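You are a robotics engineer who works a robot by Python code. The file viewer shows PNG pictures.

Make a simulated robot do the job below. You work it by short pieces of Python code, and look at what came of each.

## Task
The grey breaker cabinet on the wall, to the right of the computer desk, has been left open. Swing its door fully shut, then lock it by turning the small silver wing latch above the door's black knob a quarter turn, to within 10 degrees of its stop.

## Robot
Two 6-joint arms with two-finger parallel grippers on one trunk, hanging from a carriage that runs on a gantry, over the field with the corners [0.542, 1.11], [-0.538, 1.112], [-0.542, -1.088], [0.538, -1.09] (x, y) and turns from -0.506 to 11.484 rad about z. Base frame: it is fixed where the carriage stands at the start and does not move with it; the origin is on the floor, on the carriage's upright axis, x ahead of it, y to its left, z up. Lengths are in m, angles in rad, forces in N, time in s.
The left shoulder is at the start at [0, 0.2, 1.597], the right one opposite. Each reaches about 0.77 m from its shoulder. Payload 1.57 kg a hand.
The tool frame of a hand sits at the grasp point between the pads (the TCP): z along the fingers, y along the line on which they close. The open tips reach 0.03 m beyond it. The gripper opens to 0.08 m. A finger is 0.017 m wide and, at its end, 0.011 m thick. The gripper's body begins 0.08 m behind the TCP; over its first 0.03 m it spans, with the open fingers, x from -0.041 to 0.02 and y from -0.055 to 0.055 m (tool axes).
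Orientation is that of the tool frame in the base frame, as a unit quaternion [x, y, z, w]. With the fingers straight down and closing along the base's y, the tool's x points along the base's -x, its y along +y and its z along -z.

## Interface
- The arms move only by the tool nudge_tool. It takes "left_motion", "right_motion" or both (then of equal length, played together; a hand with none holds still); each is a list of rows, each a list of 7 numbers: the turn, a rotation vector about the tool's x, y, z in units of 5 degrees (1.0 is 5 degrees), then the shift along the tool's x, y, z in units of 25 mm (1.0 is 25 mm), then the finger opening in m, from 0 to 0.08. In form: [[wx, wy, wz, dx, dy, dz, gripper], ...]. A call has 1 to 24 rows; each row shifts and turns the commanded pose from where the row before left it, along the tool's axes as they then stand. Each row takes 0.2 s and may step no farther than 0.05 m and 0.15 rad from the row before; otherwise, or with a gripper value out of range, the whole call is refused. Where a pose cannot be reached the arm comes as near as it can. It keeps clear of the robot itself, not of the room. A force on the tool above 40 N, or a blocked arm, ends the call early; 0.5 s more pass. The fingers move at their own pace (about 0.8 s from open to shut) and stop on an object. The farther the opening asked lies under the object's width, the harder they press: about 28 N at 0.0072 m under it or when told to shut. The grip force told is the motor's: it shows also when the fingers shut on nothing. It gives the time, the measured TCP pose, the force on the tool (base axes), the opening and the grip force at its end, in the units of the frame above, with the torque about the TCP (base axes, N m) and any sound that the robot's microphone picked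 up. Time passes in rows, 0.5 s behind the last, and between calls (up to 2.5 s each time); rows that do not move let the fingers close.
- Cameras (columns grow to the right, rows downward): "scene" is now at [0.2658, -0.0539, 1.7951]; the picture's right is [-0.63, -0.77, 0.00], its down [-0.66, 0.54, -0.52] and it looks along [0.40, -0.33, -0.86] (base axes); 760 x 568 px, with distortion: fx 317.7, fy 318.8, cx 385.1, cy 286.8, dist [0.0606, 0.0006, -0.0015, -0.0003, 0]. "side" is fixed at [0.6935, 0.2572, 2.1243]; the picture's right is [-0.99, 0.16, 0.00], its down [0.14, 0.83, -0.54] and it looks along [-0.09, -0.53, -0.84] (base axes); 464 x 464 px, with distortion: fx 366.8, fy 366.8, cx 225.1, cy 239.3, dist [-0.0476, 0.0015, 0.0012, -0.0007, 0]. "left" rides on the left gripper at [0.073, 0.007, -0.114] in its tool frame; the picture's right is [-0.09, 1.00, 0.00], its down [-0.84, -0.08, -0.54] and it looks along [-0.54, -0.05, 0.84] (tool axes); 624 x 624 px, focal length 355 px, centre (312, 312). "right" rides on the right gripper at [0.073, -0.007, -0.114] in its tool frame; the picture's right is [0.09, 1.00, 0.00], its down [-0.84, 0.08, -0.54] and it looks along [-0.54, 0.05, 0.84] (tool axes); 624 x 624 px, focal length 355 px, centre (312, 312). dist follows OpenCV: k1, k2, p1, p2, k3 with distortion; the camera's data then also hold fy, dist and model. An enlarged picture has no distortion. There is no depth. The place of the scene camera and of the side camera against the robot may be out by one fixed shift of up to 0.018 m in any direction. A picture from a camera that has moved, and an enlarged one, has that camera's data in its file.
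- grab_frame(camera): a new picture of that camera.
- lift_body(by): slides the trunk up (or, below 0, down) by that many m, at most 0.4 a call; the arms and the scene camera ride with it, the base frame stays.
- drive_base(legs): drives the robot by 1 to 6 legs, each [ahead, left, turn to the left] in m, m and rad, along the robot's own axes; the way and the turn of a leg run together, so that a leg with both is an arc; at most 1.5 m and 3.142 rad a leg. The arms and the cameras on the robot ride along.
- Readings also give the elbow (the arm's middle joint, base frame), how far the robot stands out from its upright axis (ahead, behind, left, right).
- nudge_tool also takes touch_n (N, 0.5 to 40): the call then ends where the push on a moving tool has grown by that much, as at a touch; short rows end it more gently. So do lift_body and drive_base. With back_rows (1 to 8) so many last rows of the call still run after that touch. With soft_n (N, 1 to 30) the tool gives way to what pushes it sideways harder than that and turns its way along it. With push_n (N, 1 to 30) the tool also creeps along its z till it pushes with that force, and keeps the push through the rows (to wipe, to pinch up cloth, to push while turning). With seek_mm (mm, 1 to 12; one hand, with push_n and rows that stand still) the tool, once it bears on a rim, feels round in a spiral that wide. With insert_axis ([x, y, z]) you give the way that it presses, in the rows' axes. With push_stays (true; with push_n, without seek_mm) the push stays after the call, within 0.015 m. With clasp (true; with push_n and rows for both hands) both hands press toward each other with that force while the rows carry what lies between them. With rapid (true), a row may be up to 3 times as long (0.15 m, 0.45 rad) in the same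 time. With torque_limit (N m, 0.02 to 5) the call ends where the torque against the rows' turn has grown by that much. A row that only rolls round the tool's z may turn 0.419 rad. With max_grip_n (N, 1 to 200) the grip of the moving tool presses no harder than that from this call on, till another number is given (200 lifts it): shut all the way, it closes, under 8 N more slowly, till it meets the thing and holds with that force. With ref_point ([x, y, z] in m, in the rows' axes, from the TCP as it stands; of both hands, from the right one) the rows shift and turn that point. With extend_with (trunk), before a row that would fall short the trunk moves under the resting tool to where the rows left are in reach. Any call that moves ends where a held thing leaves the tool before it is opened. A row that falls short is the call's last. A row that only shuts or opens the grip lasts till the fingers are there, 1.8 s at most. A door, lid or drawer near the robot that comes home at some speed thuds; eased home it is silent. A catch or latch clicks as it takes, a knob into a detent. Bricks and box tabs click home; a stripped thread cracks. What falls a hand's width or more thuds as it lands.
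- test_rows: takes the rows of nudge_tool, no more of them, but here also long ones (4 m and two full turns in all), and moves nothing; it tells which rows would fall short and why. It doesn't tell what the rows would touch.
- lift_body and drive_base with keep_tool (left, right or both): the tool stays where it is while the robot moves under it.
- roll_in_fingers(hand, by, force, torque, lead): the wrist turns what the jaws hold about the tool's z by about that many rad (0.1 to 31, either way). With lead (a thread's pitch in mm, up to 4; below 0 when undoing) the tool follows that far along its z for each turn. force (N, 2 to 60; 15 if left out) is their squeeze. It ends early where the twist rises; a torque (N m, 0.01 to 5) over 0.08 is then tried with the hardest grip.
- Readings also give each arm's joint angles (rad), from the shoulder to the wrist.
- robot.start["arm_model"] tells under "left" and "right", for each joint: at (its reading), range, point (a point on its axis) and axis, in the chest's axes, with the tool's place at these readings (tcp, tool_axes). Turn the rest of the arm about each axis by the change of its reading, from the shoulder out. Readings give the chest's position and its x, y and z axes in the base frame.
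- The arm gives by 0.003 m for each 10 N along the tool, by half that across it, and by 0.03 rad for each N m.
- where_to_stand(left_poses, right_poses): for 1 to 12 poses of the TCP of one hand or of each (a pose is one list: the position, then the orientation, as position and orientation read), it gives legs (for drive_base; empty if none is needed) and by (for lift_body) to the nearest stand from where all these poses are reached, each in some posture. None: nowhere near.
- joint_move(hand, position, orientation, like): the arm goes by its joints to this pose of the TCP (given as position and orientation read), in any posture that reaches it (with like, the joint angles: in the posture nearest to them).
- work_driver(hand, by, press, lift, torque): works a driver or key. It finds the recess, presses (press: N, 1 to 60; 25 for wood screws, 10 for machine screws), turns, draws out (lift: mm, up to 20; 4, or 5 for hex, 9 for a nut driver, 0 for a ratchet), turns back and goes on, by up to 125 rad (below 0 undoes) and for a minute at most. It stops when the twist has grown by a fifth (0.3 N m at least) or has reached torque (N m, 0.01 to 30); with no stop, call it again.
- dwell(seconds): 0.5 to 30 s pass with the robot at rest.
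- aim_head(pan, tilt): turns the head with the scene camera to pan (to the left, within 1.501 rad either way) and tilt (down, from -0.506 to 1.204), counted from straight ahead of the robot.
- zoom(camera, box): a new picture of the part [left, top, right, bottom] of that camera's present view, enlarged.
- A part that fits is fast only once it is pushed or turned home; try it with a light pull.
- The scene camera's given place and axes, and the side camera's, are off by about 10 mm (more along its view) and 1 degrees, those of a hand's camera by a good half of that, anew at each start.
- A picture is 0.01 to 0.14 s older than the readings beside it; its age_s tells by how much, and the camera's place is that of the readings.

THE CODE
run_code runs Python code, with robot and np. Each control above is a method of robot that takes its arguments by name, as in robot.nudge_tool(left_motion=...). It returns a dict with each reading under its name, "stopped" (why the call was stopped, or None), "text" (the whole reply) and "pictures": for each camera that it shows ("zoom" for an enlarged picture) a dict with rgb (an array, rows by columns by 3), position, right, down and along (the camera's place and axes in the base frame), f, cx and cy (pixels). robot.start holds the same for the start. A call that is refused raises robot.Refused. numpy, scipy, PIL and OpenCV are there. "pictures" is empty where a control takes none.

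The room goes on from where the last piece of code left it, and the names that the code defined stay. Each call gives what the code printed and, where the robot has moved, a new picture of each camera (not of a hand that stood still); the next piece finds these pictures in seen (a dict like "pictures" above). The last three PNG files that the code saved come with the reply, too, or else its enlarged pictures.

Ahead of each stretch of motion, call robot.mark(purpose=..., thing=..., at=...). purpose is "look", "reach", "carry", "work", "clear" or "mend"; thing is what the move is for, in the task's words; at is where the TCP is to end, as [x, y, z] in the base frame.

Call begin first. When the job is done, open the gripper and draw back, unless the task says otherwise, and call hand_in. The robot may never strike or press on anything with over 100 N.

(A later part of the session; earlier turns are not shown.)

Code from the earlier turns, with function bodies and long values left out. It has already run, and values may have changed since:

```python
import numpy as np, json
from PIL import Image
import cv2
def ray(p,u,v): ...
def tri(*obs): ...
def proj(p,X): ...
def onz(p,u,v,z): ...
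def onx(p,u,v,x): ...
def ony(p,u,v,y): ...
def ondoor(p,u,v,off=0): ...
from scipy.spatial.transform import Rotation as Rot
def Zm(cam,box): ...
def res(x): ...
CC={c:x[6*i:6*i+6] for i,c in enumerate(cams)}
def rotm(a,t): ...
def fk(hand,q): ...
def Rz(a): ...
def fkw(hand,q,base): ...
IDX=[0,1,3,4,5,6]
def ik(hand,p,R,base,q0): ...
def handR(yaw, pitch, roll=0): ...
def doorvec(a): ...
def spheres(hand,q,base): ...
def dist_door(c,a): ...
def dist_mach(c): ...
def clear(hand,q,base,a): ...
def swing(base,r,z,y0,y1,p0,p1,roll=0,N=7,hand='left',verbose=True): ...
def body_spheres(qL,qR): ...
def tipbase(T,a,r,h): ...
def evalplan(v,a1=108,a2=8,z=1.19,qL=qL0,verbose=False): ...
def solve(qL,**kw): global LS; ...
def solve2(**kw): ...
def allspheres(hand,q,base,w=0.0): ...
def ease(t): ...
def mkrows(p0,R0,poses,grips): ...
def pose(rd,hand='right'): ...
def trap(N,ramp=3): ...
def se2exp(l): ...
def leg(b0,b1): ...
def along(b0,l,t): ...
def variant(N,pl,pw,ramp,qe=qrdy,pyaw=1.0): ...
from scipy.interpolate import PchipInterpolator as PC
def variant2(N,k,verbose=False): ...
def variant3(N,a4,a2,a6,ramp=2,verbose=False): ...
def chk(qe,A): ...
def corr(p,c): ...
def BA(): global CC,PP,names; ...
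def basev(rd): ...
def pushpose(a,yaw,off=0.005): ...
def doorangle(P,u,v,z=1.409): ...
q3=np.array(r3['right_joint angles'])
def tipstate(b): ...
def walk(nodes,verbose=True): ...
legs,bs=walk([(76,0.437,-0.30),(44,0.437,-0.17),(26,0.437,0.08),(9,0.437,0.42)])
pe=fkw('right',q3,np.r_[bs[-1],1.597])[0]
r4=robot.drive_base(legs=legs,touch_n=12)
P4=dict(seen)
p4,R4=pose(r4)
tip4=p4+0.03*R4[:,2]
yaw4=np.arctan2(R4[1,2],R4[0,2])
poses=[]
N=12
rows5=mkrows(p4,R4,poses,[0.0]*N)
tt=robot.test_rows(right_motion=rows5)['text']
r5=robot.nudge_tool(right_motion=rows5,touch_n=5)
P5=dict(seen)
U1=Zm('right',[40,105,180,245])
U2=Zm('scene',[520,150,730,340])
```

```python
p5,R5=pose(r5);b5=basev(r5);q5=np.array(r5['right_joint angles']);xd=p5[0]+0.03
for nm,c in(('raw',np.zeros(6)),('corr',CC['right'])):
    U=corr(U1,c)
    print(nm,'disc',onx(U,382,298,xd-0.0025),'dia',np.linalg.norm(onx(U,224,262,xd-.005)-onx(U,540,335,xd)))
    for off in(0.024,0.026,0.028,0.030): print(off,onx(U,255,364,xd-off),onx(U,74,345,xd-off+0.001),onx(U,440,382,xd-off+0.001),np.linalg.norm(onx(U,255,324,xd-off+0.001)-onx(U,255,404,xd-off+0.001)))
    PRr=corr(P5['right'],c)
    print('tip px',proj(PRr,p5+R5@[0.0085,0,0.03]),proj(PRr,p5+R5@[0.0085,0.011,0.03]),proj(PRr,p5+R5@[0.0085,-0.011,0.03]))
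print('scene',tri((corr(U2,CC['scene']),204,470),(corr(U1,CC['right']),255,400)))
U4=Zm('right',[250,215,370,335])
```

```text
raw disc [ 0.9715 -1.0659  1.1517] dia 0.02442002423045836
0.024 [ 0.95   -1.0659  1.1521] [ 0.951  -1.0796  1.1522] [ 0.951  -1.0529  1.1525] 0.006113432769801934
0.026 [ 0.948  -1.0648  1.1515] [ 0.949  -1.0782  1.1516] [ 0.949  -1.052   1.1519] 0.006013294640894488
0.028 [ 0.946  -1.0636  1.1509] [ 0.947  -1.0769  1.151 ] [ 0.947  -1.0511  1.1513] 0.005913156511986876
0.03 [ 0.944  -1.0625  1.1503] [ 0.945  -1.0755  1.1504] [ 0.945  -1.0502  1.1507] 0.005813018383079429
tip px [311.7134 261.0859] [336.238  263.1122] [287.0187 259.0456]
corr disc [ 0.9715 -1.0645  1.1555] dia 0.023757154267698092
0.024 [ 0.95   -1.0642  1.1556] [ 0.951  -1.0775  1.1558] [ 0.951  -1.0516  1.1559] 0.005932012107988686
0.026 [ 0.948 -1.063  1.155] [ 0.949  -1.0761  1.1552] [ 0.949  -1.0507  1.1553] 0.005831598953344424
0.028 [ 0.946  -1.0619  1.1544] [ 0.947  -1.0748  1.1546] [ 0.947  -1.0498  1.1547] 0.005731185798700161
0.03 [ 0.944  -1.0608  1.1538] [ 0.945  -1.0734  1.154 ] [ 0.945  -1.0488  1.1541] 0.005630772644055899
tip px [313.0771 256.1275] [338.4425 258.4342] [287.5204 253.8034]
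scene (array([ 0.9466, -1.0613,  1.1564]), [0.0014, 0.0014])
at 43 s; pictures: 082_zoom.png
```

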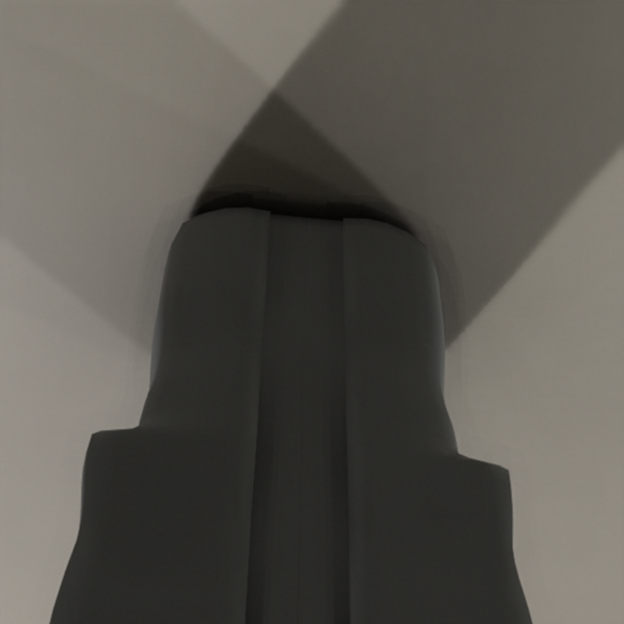

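```python
LA=np.array([xd,-1.063,1.155]);xg=xd-0.008-0.03
N=20;poses=[];grips=[]
fx=PC([0,1,3,6,10,13,16,19,20],[p5[0],p5[0]-0.005,p5[0]-0.024,p5[0]-0.040,p5[0]-0.043,p5[0]-0.040,p5[0]-0.027,xg-0.003,xg])
for i in range(1,N+1):
    s=ease(np.clip((i-2)/12.,0,1));rr=trap(14,2)[min(max(i-2,0),13)] if i>1 else 0
    R=handR(0,0,-np.pi/2*rr);p=np.array([float(fx(i)),p5[1]+(LA[1]-p5[1])*s,p5[2]+(LA[2]-p5[2])*s])
    poses.append((p,R));grips.append(0.0 if i<4 else 0.026)
q=q5
for (p,R),g in zip(poses,grips):
    q,e=ik('right',p,R,b5,q)
    F=[p+R@[sx*0.0085,sy*(g/2+k),0.03] for sx in(1,-1) for sy in(1,-1) for k in(0,0.011)]
    dw=min(np.linalg.norm(np.maximum(abs(f-[xd-0.013,LA[1],LA[2]])-[0.013,0.013,0.003],0)) for f in F)
    print(p.round(3),q[IDX].round(2),round(e,4),round(dw,3))
rows6=mkrows(p5,R5,poses,grips)
tt=robot.test_rows(right_motion=rows6)['text'];print(tt);assert 'every row' in tt
robot.mark(purpose='reach',thing='silver wing latch',at=[float(a) for a in poses[-1][0]])
r6=robot.nudge_tool(right_motion=rows6)
print(r6['text'])
```

```text
[ 0.939 -0.992  1.192] [ 1.04 -0.09  1.35 -1.16  0.67  1.07] 0.0 0.054
[ 0.93  -0.992  1.192] [ 1.06 -0.11  1.38 -1.18  0.69  1.04] 0.0 0.053
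[ 0.92  -0.993  1.191] [ 1.1  -0.13  1.4  -1.2   0.72  0.97] 0.0 0.052
[ 0.913 -0.997  1.189] [ 1.13 -0.14  1.39 -1.22  0.76  0.84] 0.0 0.04
[ 0.907 -1.003  1.186] [ 1.17 -0.14  1.38 -1.23  0.8   0.71] 0.0 0.038
[ 0.904 -1.01   1.182] [ 1.21 -0.12  1.34 -1.24  0.84  0.57] 0.0 0.035
[ 0.903 -1.019  1.178] [ 1.24 -0.1   1.3  -1.24  0.87  0.43] 0.0 0.031
[ 0.902 -1.027  1.173] [ 1.27 -0.07  1.25 -1.24  0.91  0.28] 0.0 0.026
[ 0.901 -1.036  1.169] [ 1.3  -0.04  1.19 -1.24  0.94  0.13] 0.0 0.022
[ 0.901 -1.045  1.165] [ 1.32 -0.01  1.13 -1.24  0.97 -0.02] 0.0 0.018
[ 0.901 -1.052  1.161] [ 1.34  0.03  1.08 -1.23  0.99 -0.18] 0.0 0.018
[ 0.902 -1.058  1.158] [ 1.35  0.05  1.03 -1.23  1.01 -0.33] 0.0 0.017
[ 0.904 -1.062  1.156] [ 1.36  0.07  0.99 -1.22  1.02 -0.48] 0.0 0.016
[ 0.907 -1.063  1.155] [ 1.35  0.09  0.97 -1.21  1.02 -0.57] 0.0 0.015
[ 0.912 -1.063  1.155] [ 1.34  0.1   0.95 -1.2   1.   -0.63] 0.0 0.012
[ 0.917 -1.063  1.155] [ 1.32  0.11  0.94 -1.19  0.99 -0.64] 0.0 0.01
[ 0.922 -1.063  1.155] [ 1.31  0.13  0.92 -1.17  0.98 -0.65] 0.0 0.01
[ 0.928 -1.063  1.155] [ 1.29  0.14  0.89 -1.15  0.97 -0.66] 0.0 0.01
[ 0.933 -1.063  1.155] [ 1.27  0.16  0.87 -1.14  0.96 -0.68] 0.0 0.01
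[ 0.936 -1.063  1.155] [ 1.27  0.17  0.86 -1.13  0.96 -0.68] 0.0 0.01
every row is in reach
time: 47.7
left_position: [0.6544, -0.3688, 0.9988]
left_orientation: [-0.208, 0.946, 0.054, 0.242]
left_ft_force: [-1.0, -0.1, 0.4]
left_wrist_torque: [0.04, -0.01, 0.0]
left_width: 0.08
left_gripper_force: 0.0
left_joint angles: [0.0, -0.124, 0.0, 1.424, 0.0, -0.799, 0.0]
left_elbow: [0.3574, -0.5036, 1.2923]
right_position: [0.9358, -1.0642, 1.1542]
right_orientation: [-0.501, 0.5, -0.496, 0.502]
right_ft_force: [-0.4, 0.8, -0.3]
right_wrist_torque: [0.02, 0.01, -0.03]
right_width: 0.0262
right_gripper_force: 0.1
right_joint angles: [1.271, 0.171, 0.0, 0.86, -1.148, 0.962, -0.668]
right_elbow: [0.5877, -0.9301, 1.3032]
right joints allow a turn about the tool's z of: [3.665, -2.269]
trunk travel left (down, up): [-0.597, 0.039]
robot x, y, heading: [0.4474, -0.6834, 0.429]
stands out: [0.343, 0.094, 0.263, 0.582]
chest position: [0.448, -0.6841, 1.5986]
chest axes: [[0.908, 0.419, 0.0], [-0.419, 0.908, 0.0], [0.0, 0.0, 1.0]]
head pan, tilt: [-0.686, 1.026]
at 48 s; pictures: scene, right, side
```

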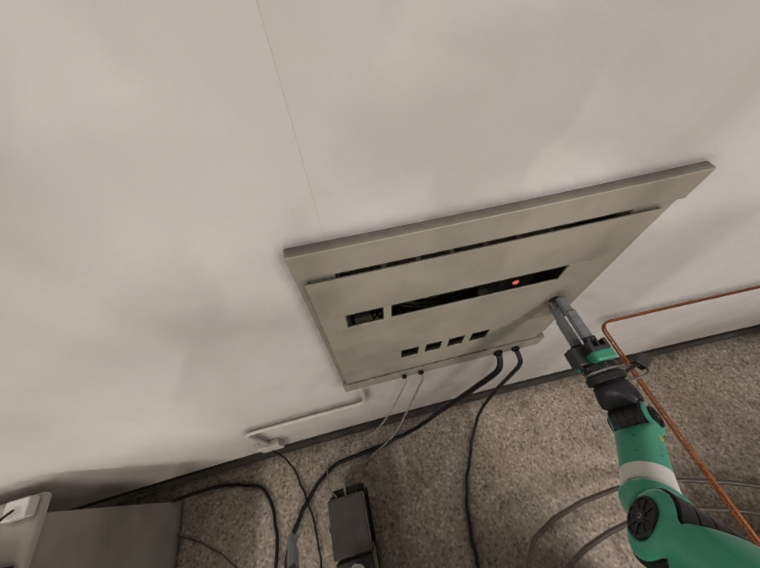

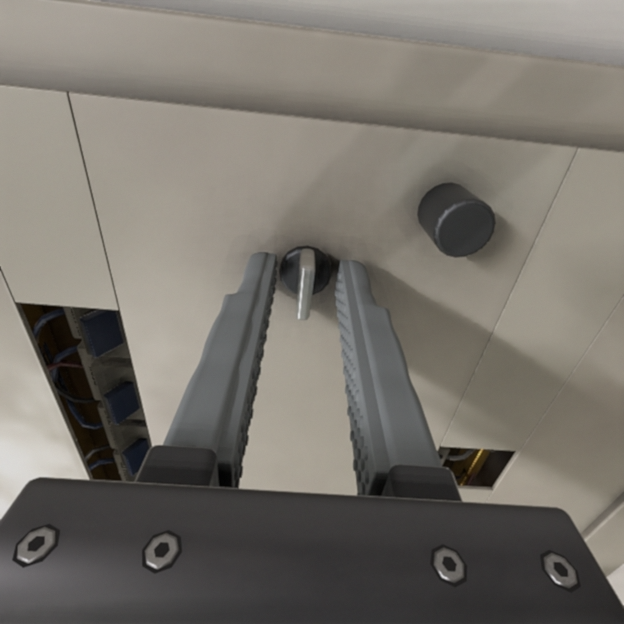

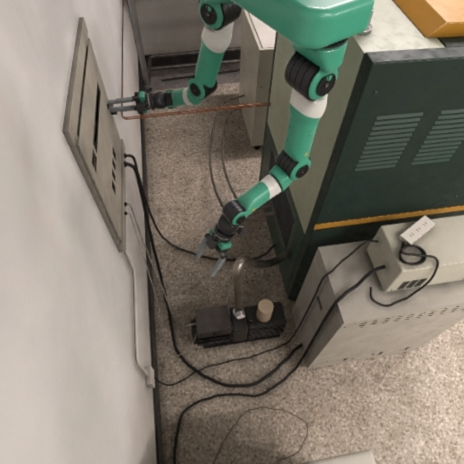

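```python
P6=dict(seen)
T1=Zm('right',[245,220,365,340])
T2=Zm('scene',[535,280,595,335])
T3=Zm('side',[98,85,138,125])
p6,R6=pose(r6)
for nm,c in(('raw',np.zeros(6)),('corr',CC['right'])):
    U=corr(T1,c);print(nm,[proj(U,p6+R6@[sx*0.0085,sy*0.0131,0.03]).round(0) for sx in(1,-1) for sy in(-1,1)],'axis on disc',proj(U,p6+R6@[0,0,xd-0.003-p6[0]]),'axis at wing end',proj(U,p6+R6@[0,0,xd-0.025-p6[0]]))
```

```text
raw [array([202., 176.]), array([510., 202.]), array([193., 352.]), array([483., 376.])] axis on disc [347.4791 252.6742] axis at wing end [347.1561 373.9432]
corr [array([205., 147.]), array([523., 177.]), array([193., 330.]), array([493., 357.])] axis on disc [353.8576 229.2495] axis at wing end [353.781  352.6164]
at 48 s; pictures: 086_zoom.png, 087_zoom.png, 088_zoom.png
```

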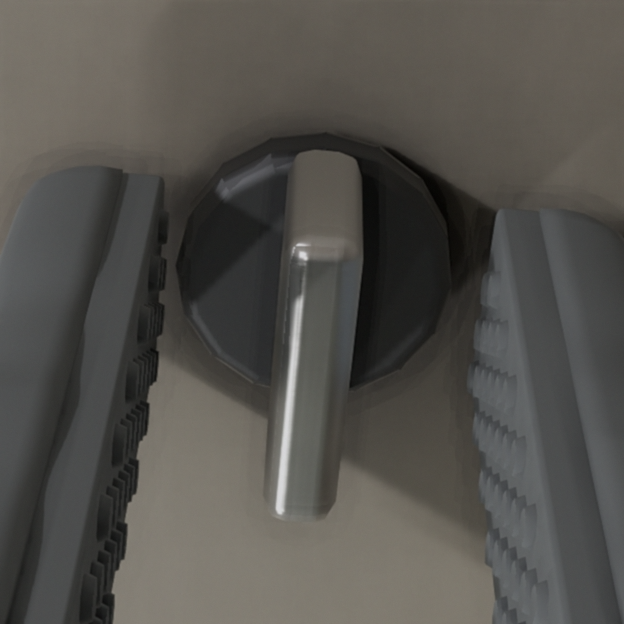

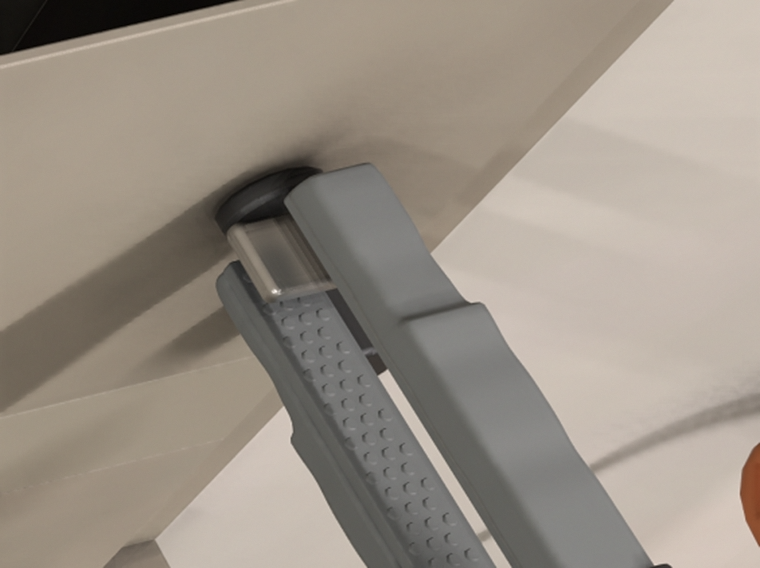

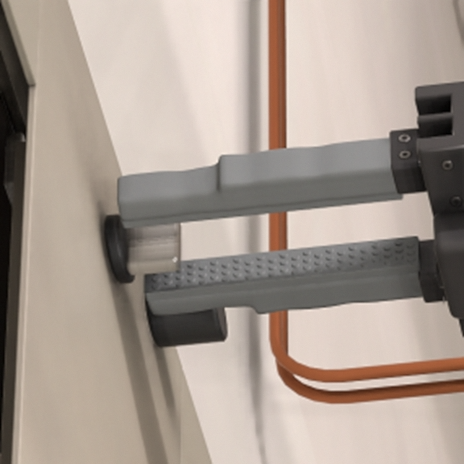

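```python
robot.mark(purpose='work',thing='silver wing latch',at=[0.936,-1.063,1.155])
r7=robot.nudge_tool(right_motion=[[0,0,0,-0.0010/0.025,-0.0007/0.025,0,0.014],[0,0,0,0,0,0,0.0]])
for k in('right_position','right_orientation','right_ft_force','right_wrist_torque','right_width','right_gripper_force','stopped'): print(k,r7[k])
assert 0.002<r7['right_width']<0.009 and np.linalg.norm(r7['right_ft_force'])<12
steps=[1.5,2.5,4,5.5,6.5,7,7,7,7,7,7,6.5,6,5,4,3,2,1.5,1,1];print(sum(steps))
r8=robot.nudge_tool(right_motion=[[0,0,s/5,0,0,0,0.0] for s in steps],torque_limit=0.35)
print(r8['text'])
p7,R7=pose(r7);p8,R8=pose(r8);print('turned',np.degrees(Rot.from_matrix(R7.T@R8).as_rotvec()))
```

```text
right_position [0.9367, -1.0623, 1.1548]
right_orientation [-0.501, 0.5, -0.497, 0.502]
right_ft_force [0.6, -1.5, 0.6]
right_wrist_torque [-0.04, -0.09, -0.04]
right_width 0.0057
right_gripper_force 28.5
stopped None
92.0
time: 53.0
left_position: [0.6538, -0.3687, 0.9988]
left_orientation: [-0.208, 0.946, 0.054, 0.241]
left_ft_force: [0.2, 0.6, 0.1]
left_wrist_torque: [-0.02, 0.0, -0.02]
left_width: 0.08
left_gripper_force: 0.1
left_joint angles: [0.0, -0.124, 0.0, 1.422, 0.0, -0.798, 0.0]
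left_elbow: [0.3574, -0.5036, 1.2923]
right_position: [0.9359, -1.0621, 1.1537]
right_orientation: [0.001, 0.709, 0.001, 0.705]
right_ft_force: [-2.3, 0.6, 0.0]
right_wrist_torque: [-0.1, -0.01, -0.02]
right_width: 0.0057
right_gripper_force: 27.8
right_joint angles: [1.262, 0.162, 0.0, 0.873, -1.138, 0.948, 0.899]
right_elbow: [0.5852, -0.9269, 1.3053]
right joints allow a turn about the tool's z of: [2.094, -3.84]
trunk travel left (down, up): [-0.597, 0.039]
robot x, y, heading: [0.4474, -0.6834, 0.429]
stands out: [0.342, 0.094, 0.263, 0.574]
chest position: [0.4477, -0.684, 1.5987]
chest axes: [[0.908, 0.419, -0.0003], [-0.419, 0.908, 0.0003], [0.0004, -0.0001, 1.0]]
head pan, tilt: [-0.686, 1.026]
stopped in row 20 (right hand): the torque grew by the amount asked; the commanded pose is now the measured one
turned [ 0.1061  0.4345 89.9335]
at 53 s; pictures: scene, right, side
```

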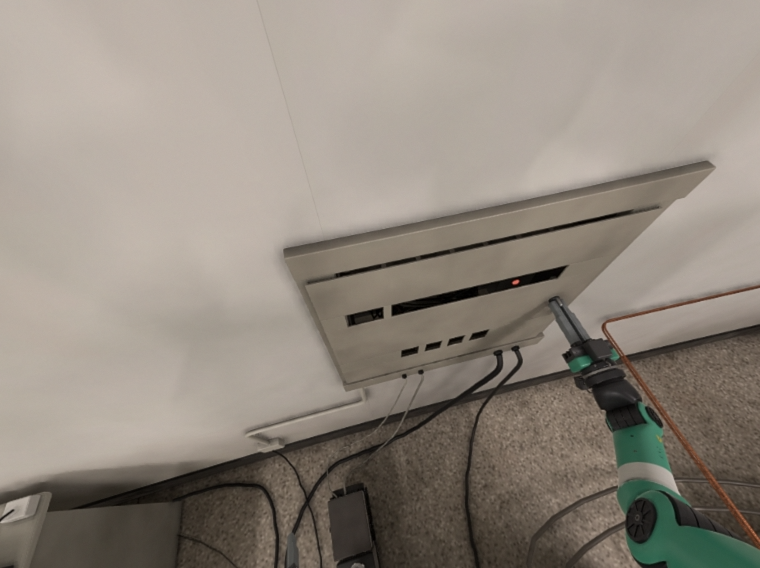

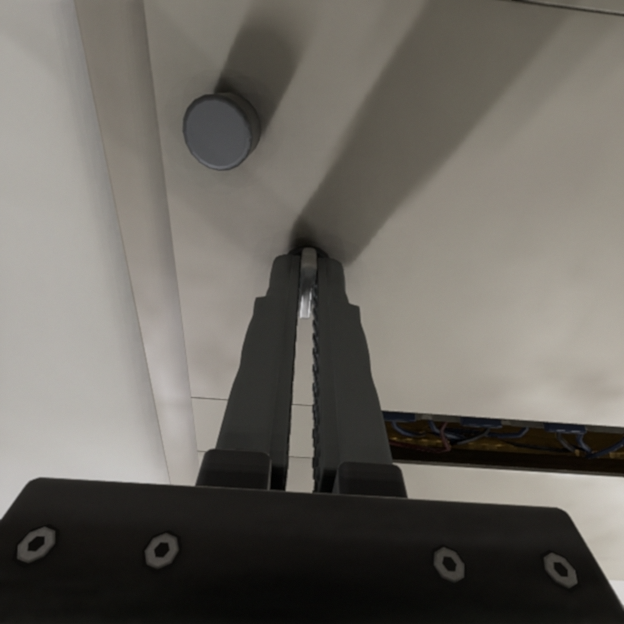

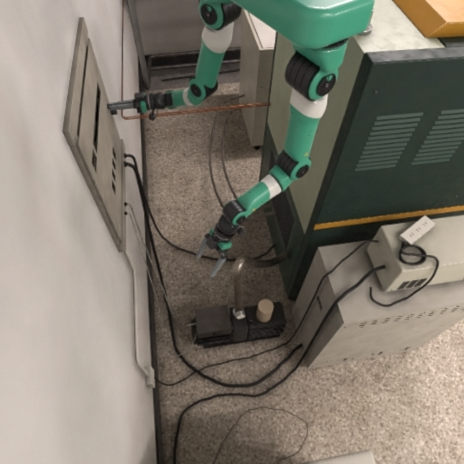

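```python
poses=[(p8,R8)]*2;grips=[0.03,0.03]
for i,t in enumerate(trap(8,2)):
    poses.append((p8+[-0.11*t,0.045*max(0,(t-0.25)/0.75)**1.5,0.01*t*t],R8));grips.append(0.045 if i==0 else 0.08)
rows9=mkrows(p8,R8,poses,grips)
for r in rows9[:2]: r[:6]=[0.0]*6
tt=robot.test_rows(right_motion=rows9)['text'];print(tt);assert 'every row' in tt
robot.mark(purpose='clear',thing='silver wing latch',at=[float(a) for a in poses[-1][0]])
r9=robot.nudge_tool(right_motion=rows9)
print(r9['text'])
```

```text
every row is in reach
time: 55.8
left_position: [0.6543, -0.3688, 0.9988]
left_orientation: [-0.208, 0.946, 0.054, 0.242]
left_ft_force: [-1.1, -0.5, 0.0]
left_wrist_torque: [0.0, 0.02, -0.01]
left_width: 0.08
left_gripper_force: 0.1
left_joint angles: [0.0, -0.124, 0.0, 1.424, 0.0, -0.799, 0.0]
left_elbow: [0.3574, -0.5036, 1.2923]
right_position: [0.8265, -1.0174, 1.1659]
right_orientation: [0.002, 0.709, 0.0, 0.705]
right_ft_force: [-0.5, 0.3, 0.1]
right_wrist_torque: [0.01, -0.02, -0.01]
right_width: 0.0796
right_gripper_force: 0.1
right_joint angles: [1.573, -0.218, 0.0, 1.361, -1.386, 1.176, 1.11]
right_elbow: [0.5201, -0.8348, 1.2945]
right joints allow a turn about the tool's z of: [1.745, -4.014]
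trunk travel left (down, up): [-0.597, 0.039]
robot x, y, heading: [0.4474, -0.6834, 0.429]
stands out: [0.343, 0.094, 0.263, 0.521]
chest position: [0.448, -0.6841, 1.5986]
chest axes: [[0.908, 0.419, 0.0], [-0.419, 0.908, 0.0], [0.0, 0.0, 1.0]]
head pan, tilt: [-0.686, 1.026]
at 56 s; pictures: scene, right, side
```

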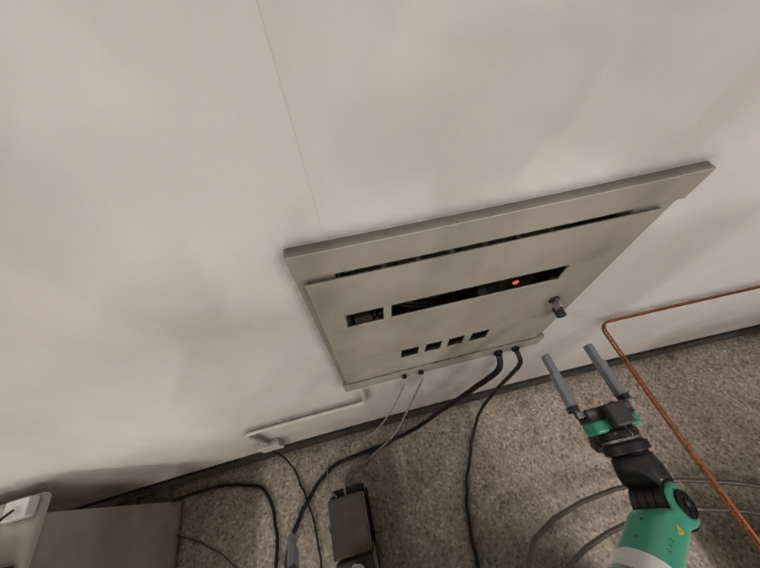

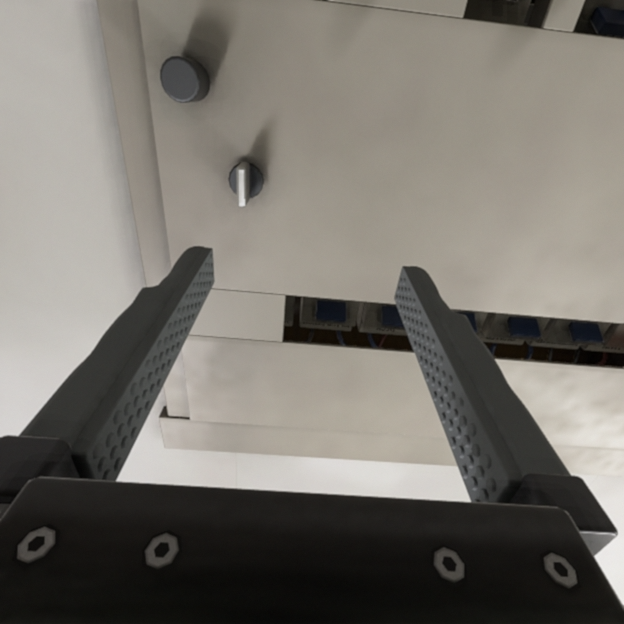

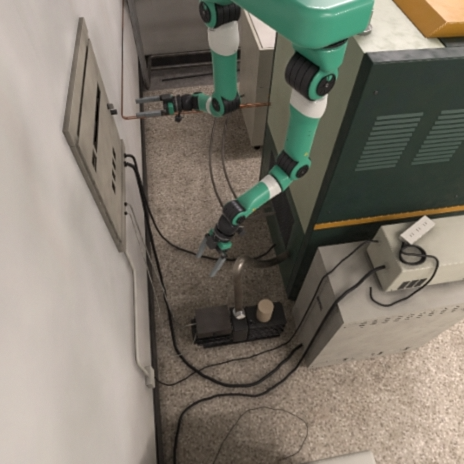

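```python
Q1=Zm('right',[205,143,285,223])
Q2=Zm('scene',[520,150,730,340])
U=corr(Q1,CC['right'])
for dz in(-0.012,0.012): print(proj(U,[xd-0.025,-1.0625,1.1545+dz]))
a=np.array(U2['rgb'],float)[140:230,300:560].mean(2);b=np.array(Q2['rgb'],float)[140:230,300:560].mean(2)
print('door top edge shift px',cv2.phaseCorrelate(a,b))
im=Q1['rgb'].copy()
e0=proj(U,[xd-0.025,-1.0625,1.1545-0.03]);e1=proj(U,[xd-0.025,-1.0625,1.1545+0.03])
cv2.line(im,tuple(int(v) for v in e0),tuple(int(v) for v in e1),(255,0,0),1);Image.fromarray(im).save('wing.png')
```

```text
[314.7241 180.7818]
[316.2044 482.0413]
door top edge shift px ((-0.06672508258358789, 0.17919565210122101), 0.9967119865852152)
at 56 s; pictures: wing.png
```

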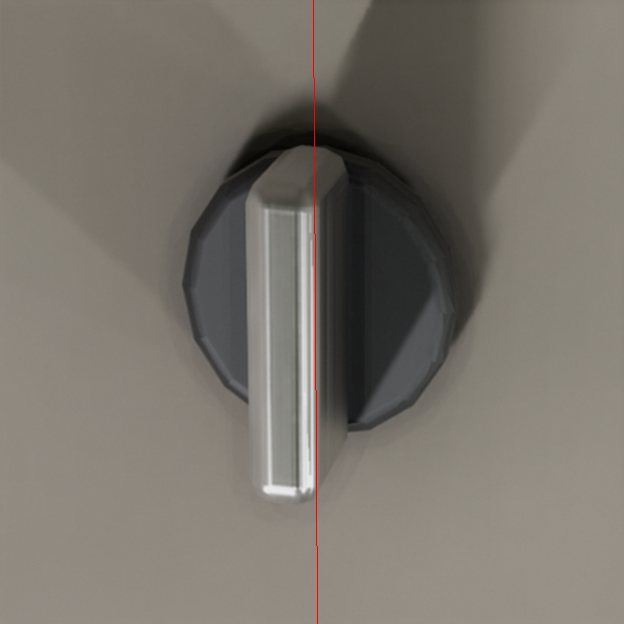

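Request:
hand_in()

```text
Handed in.
```

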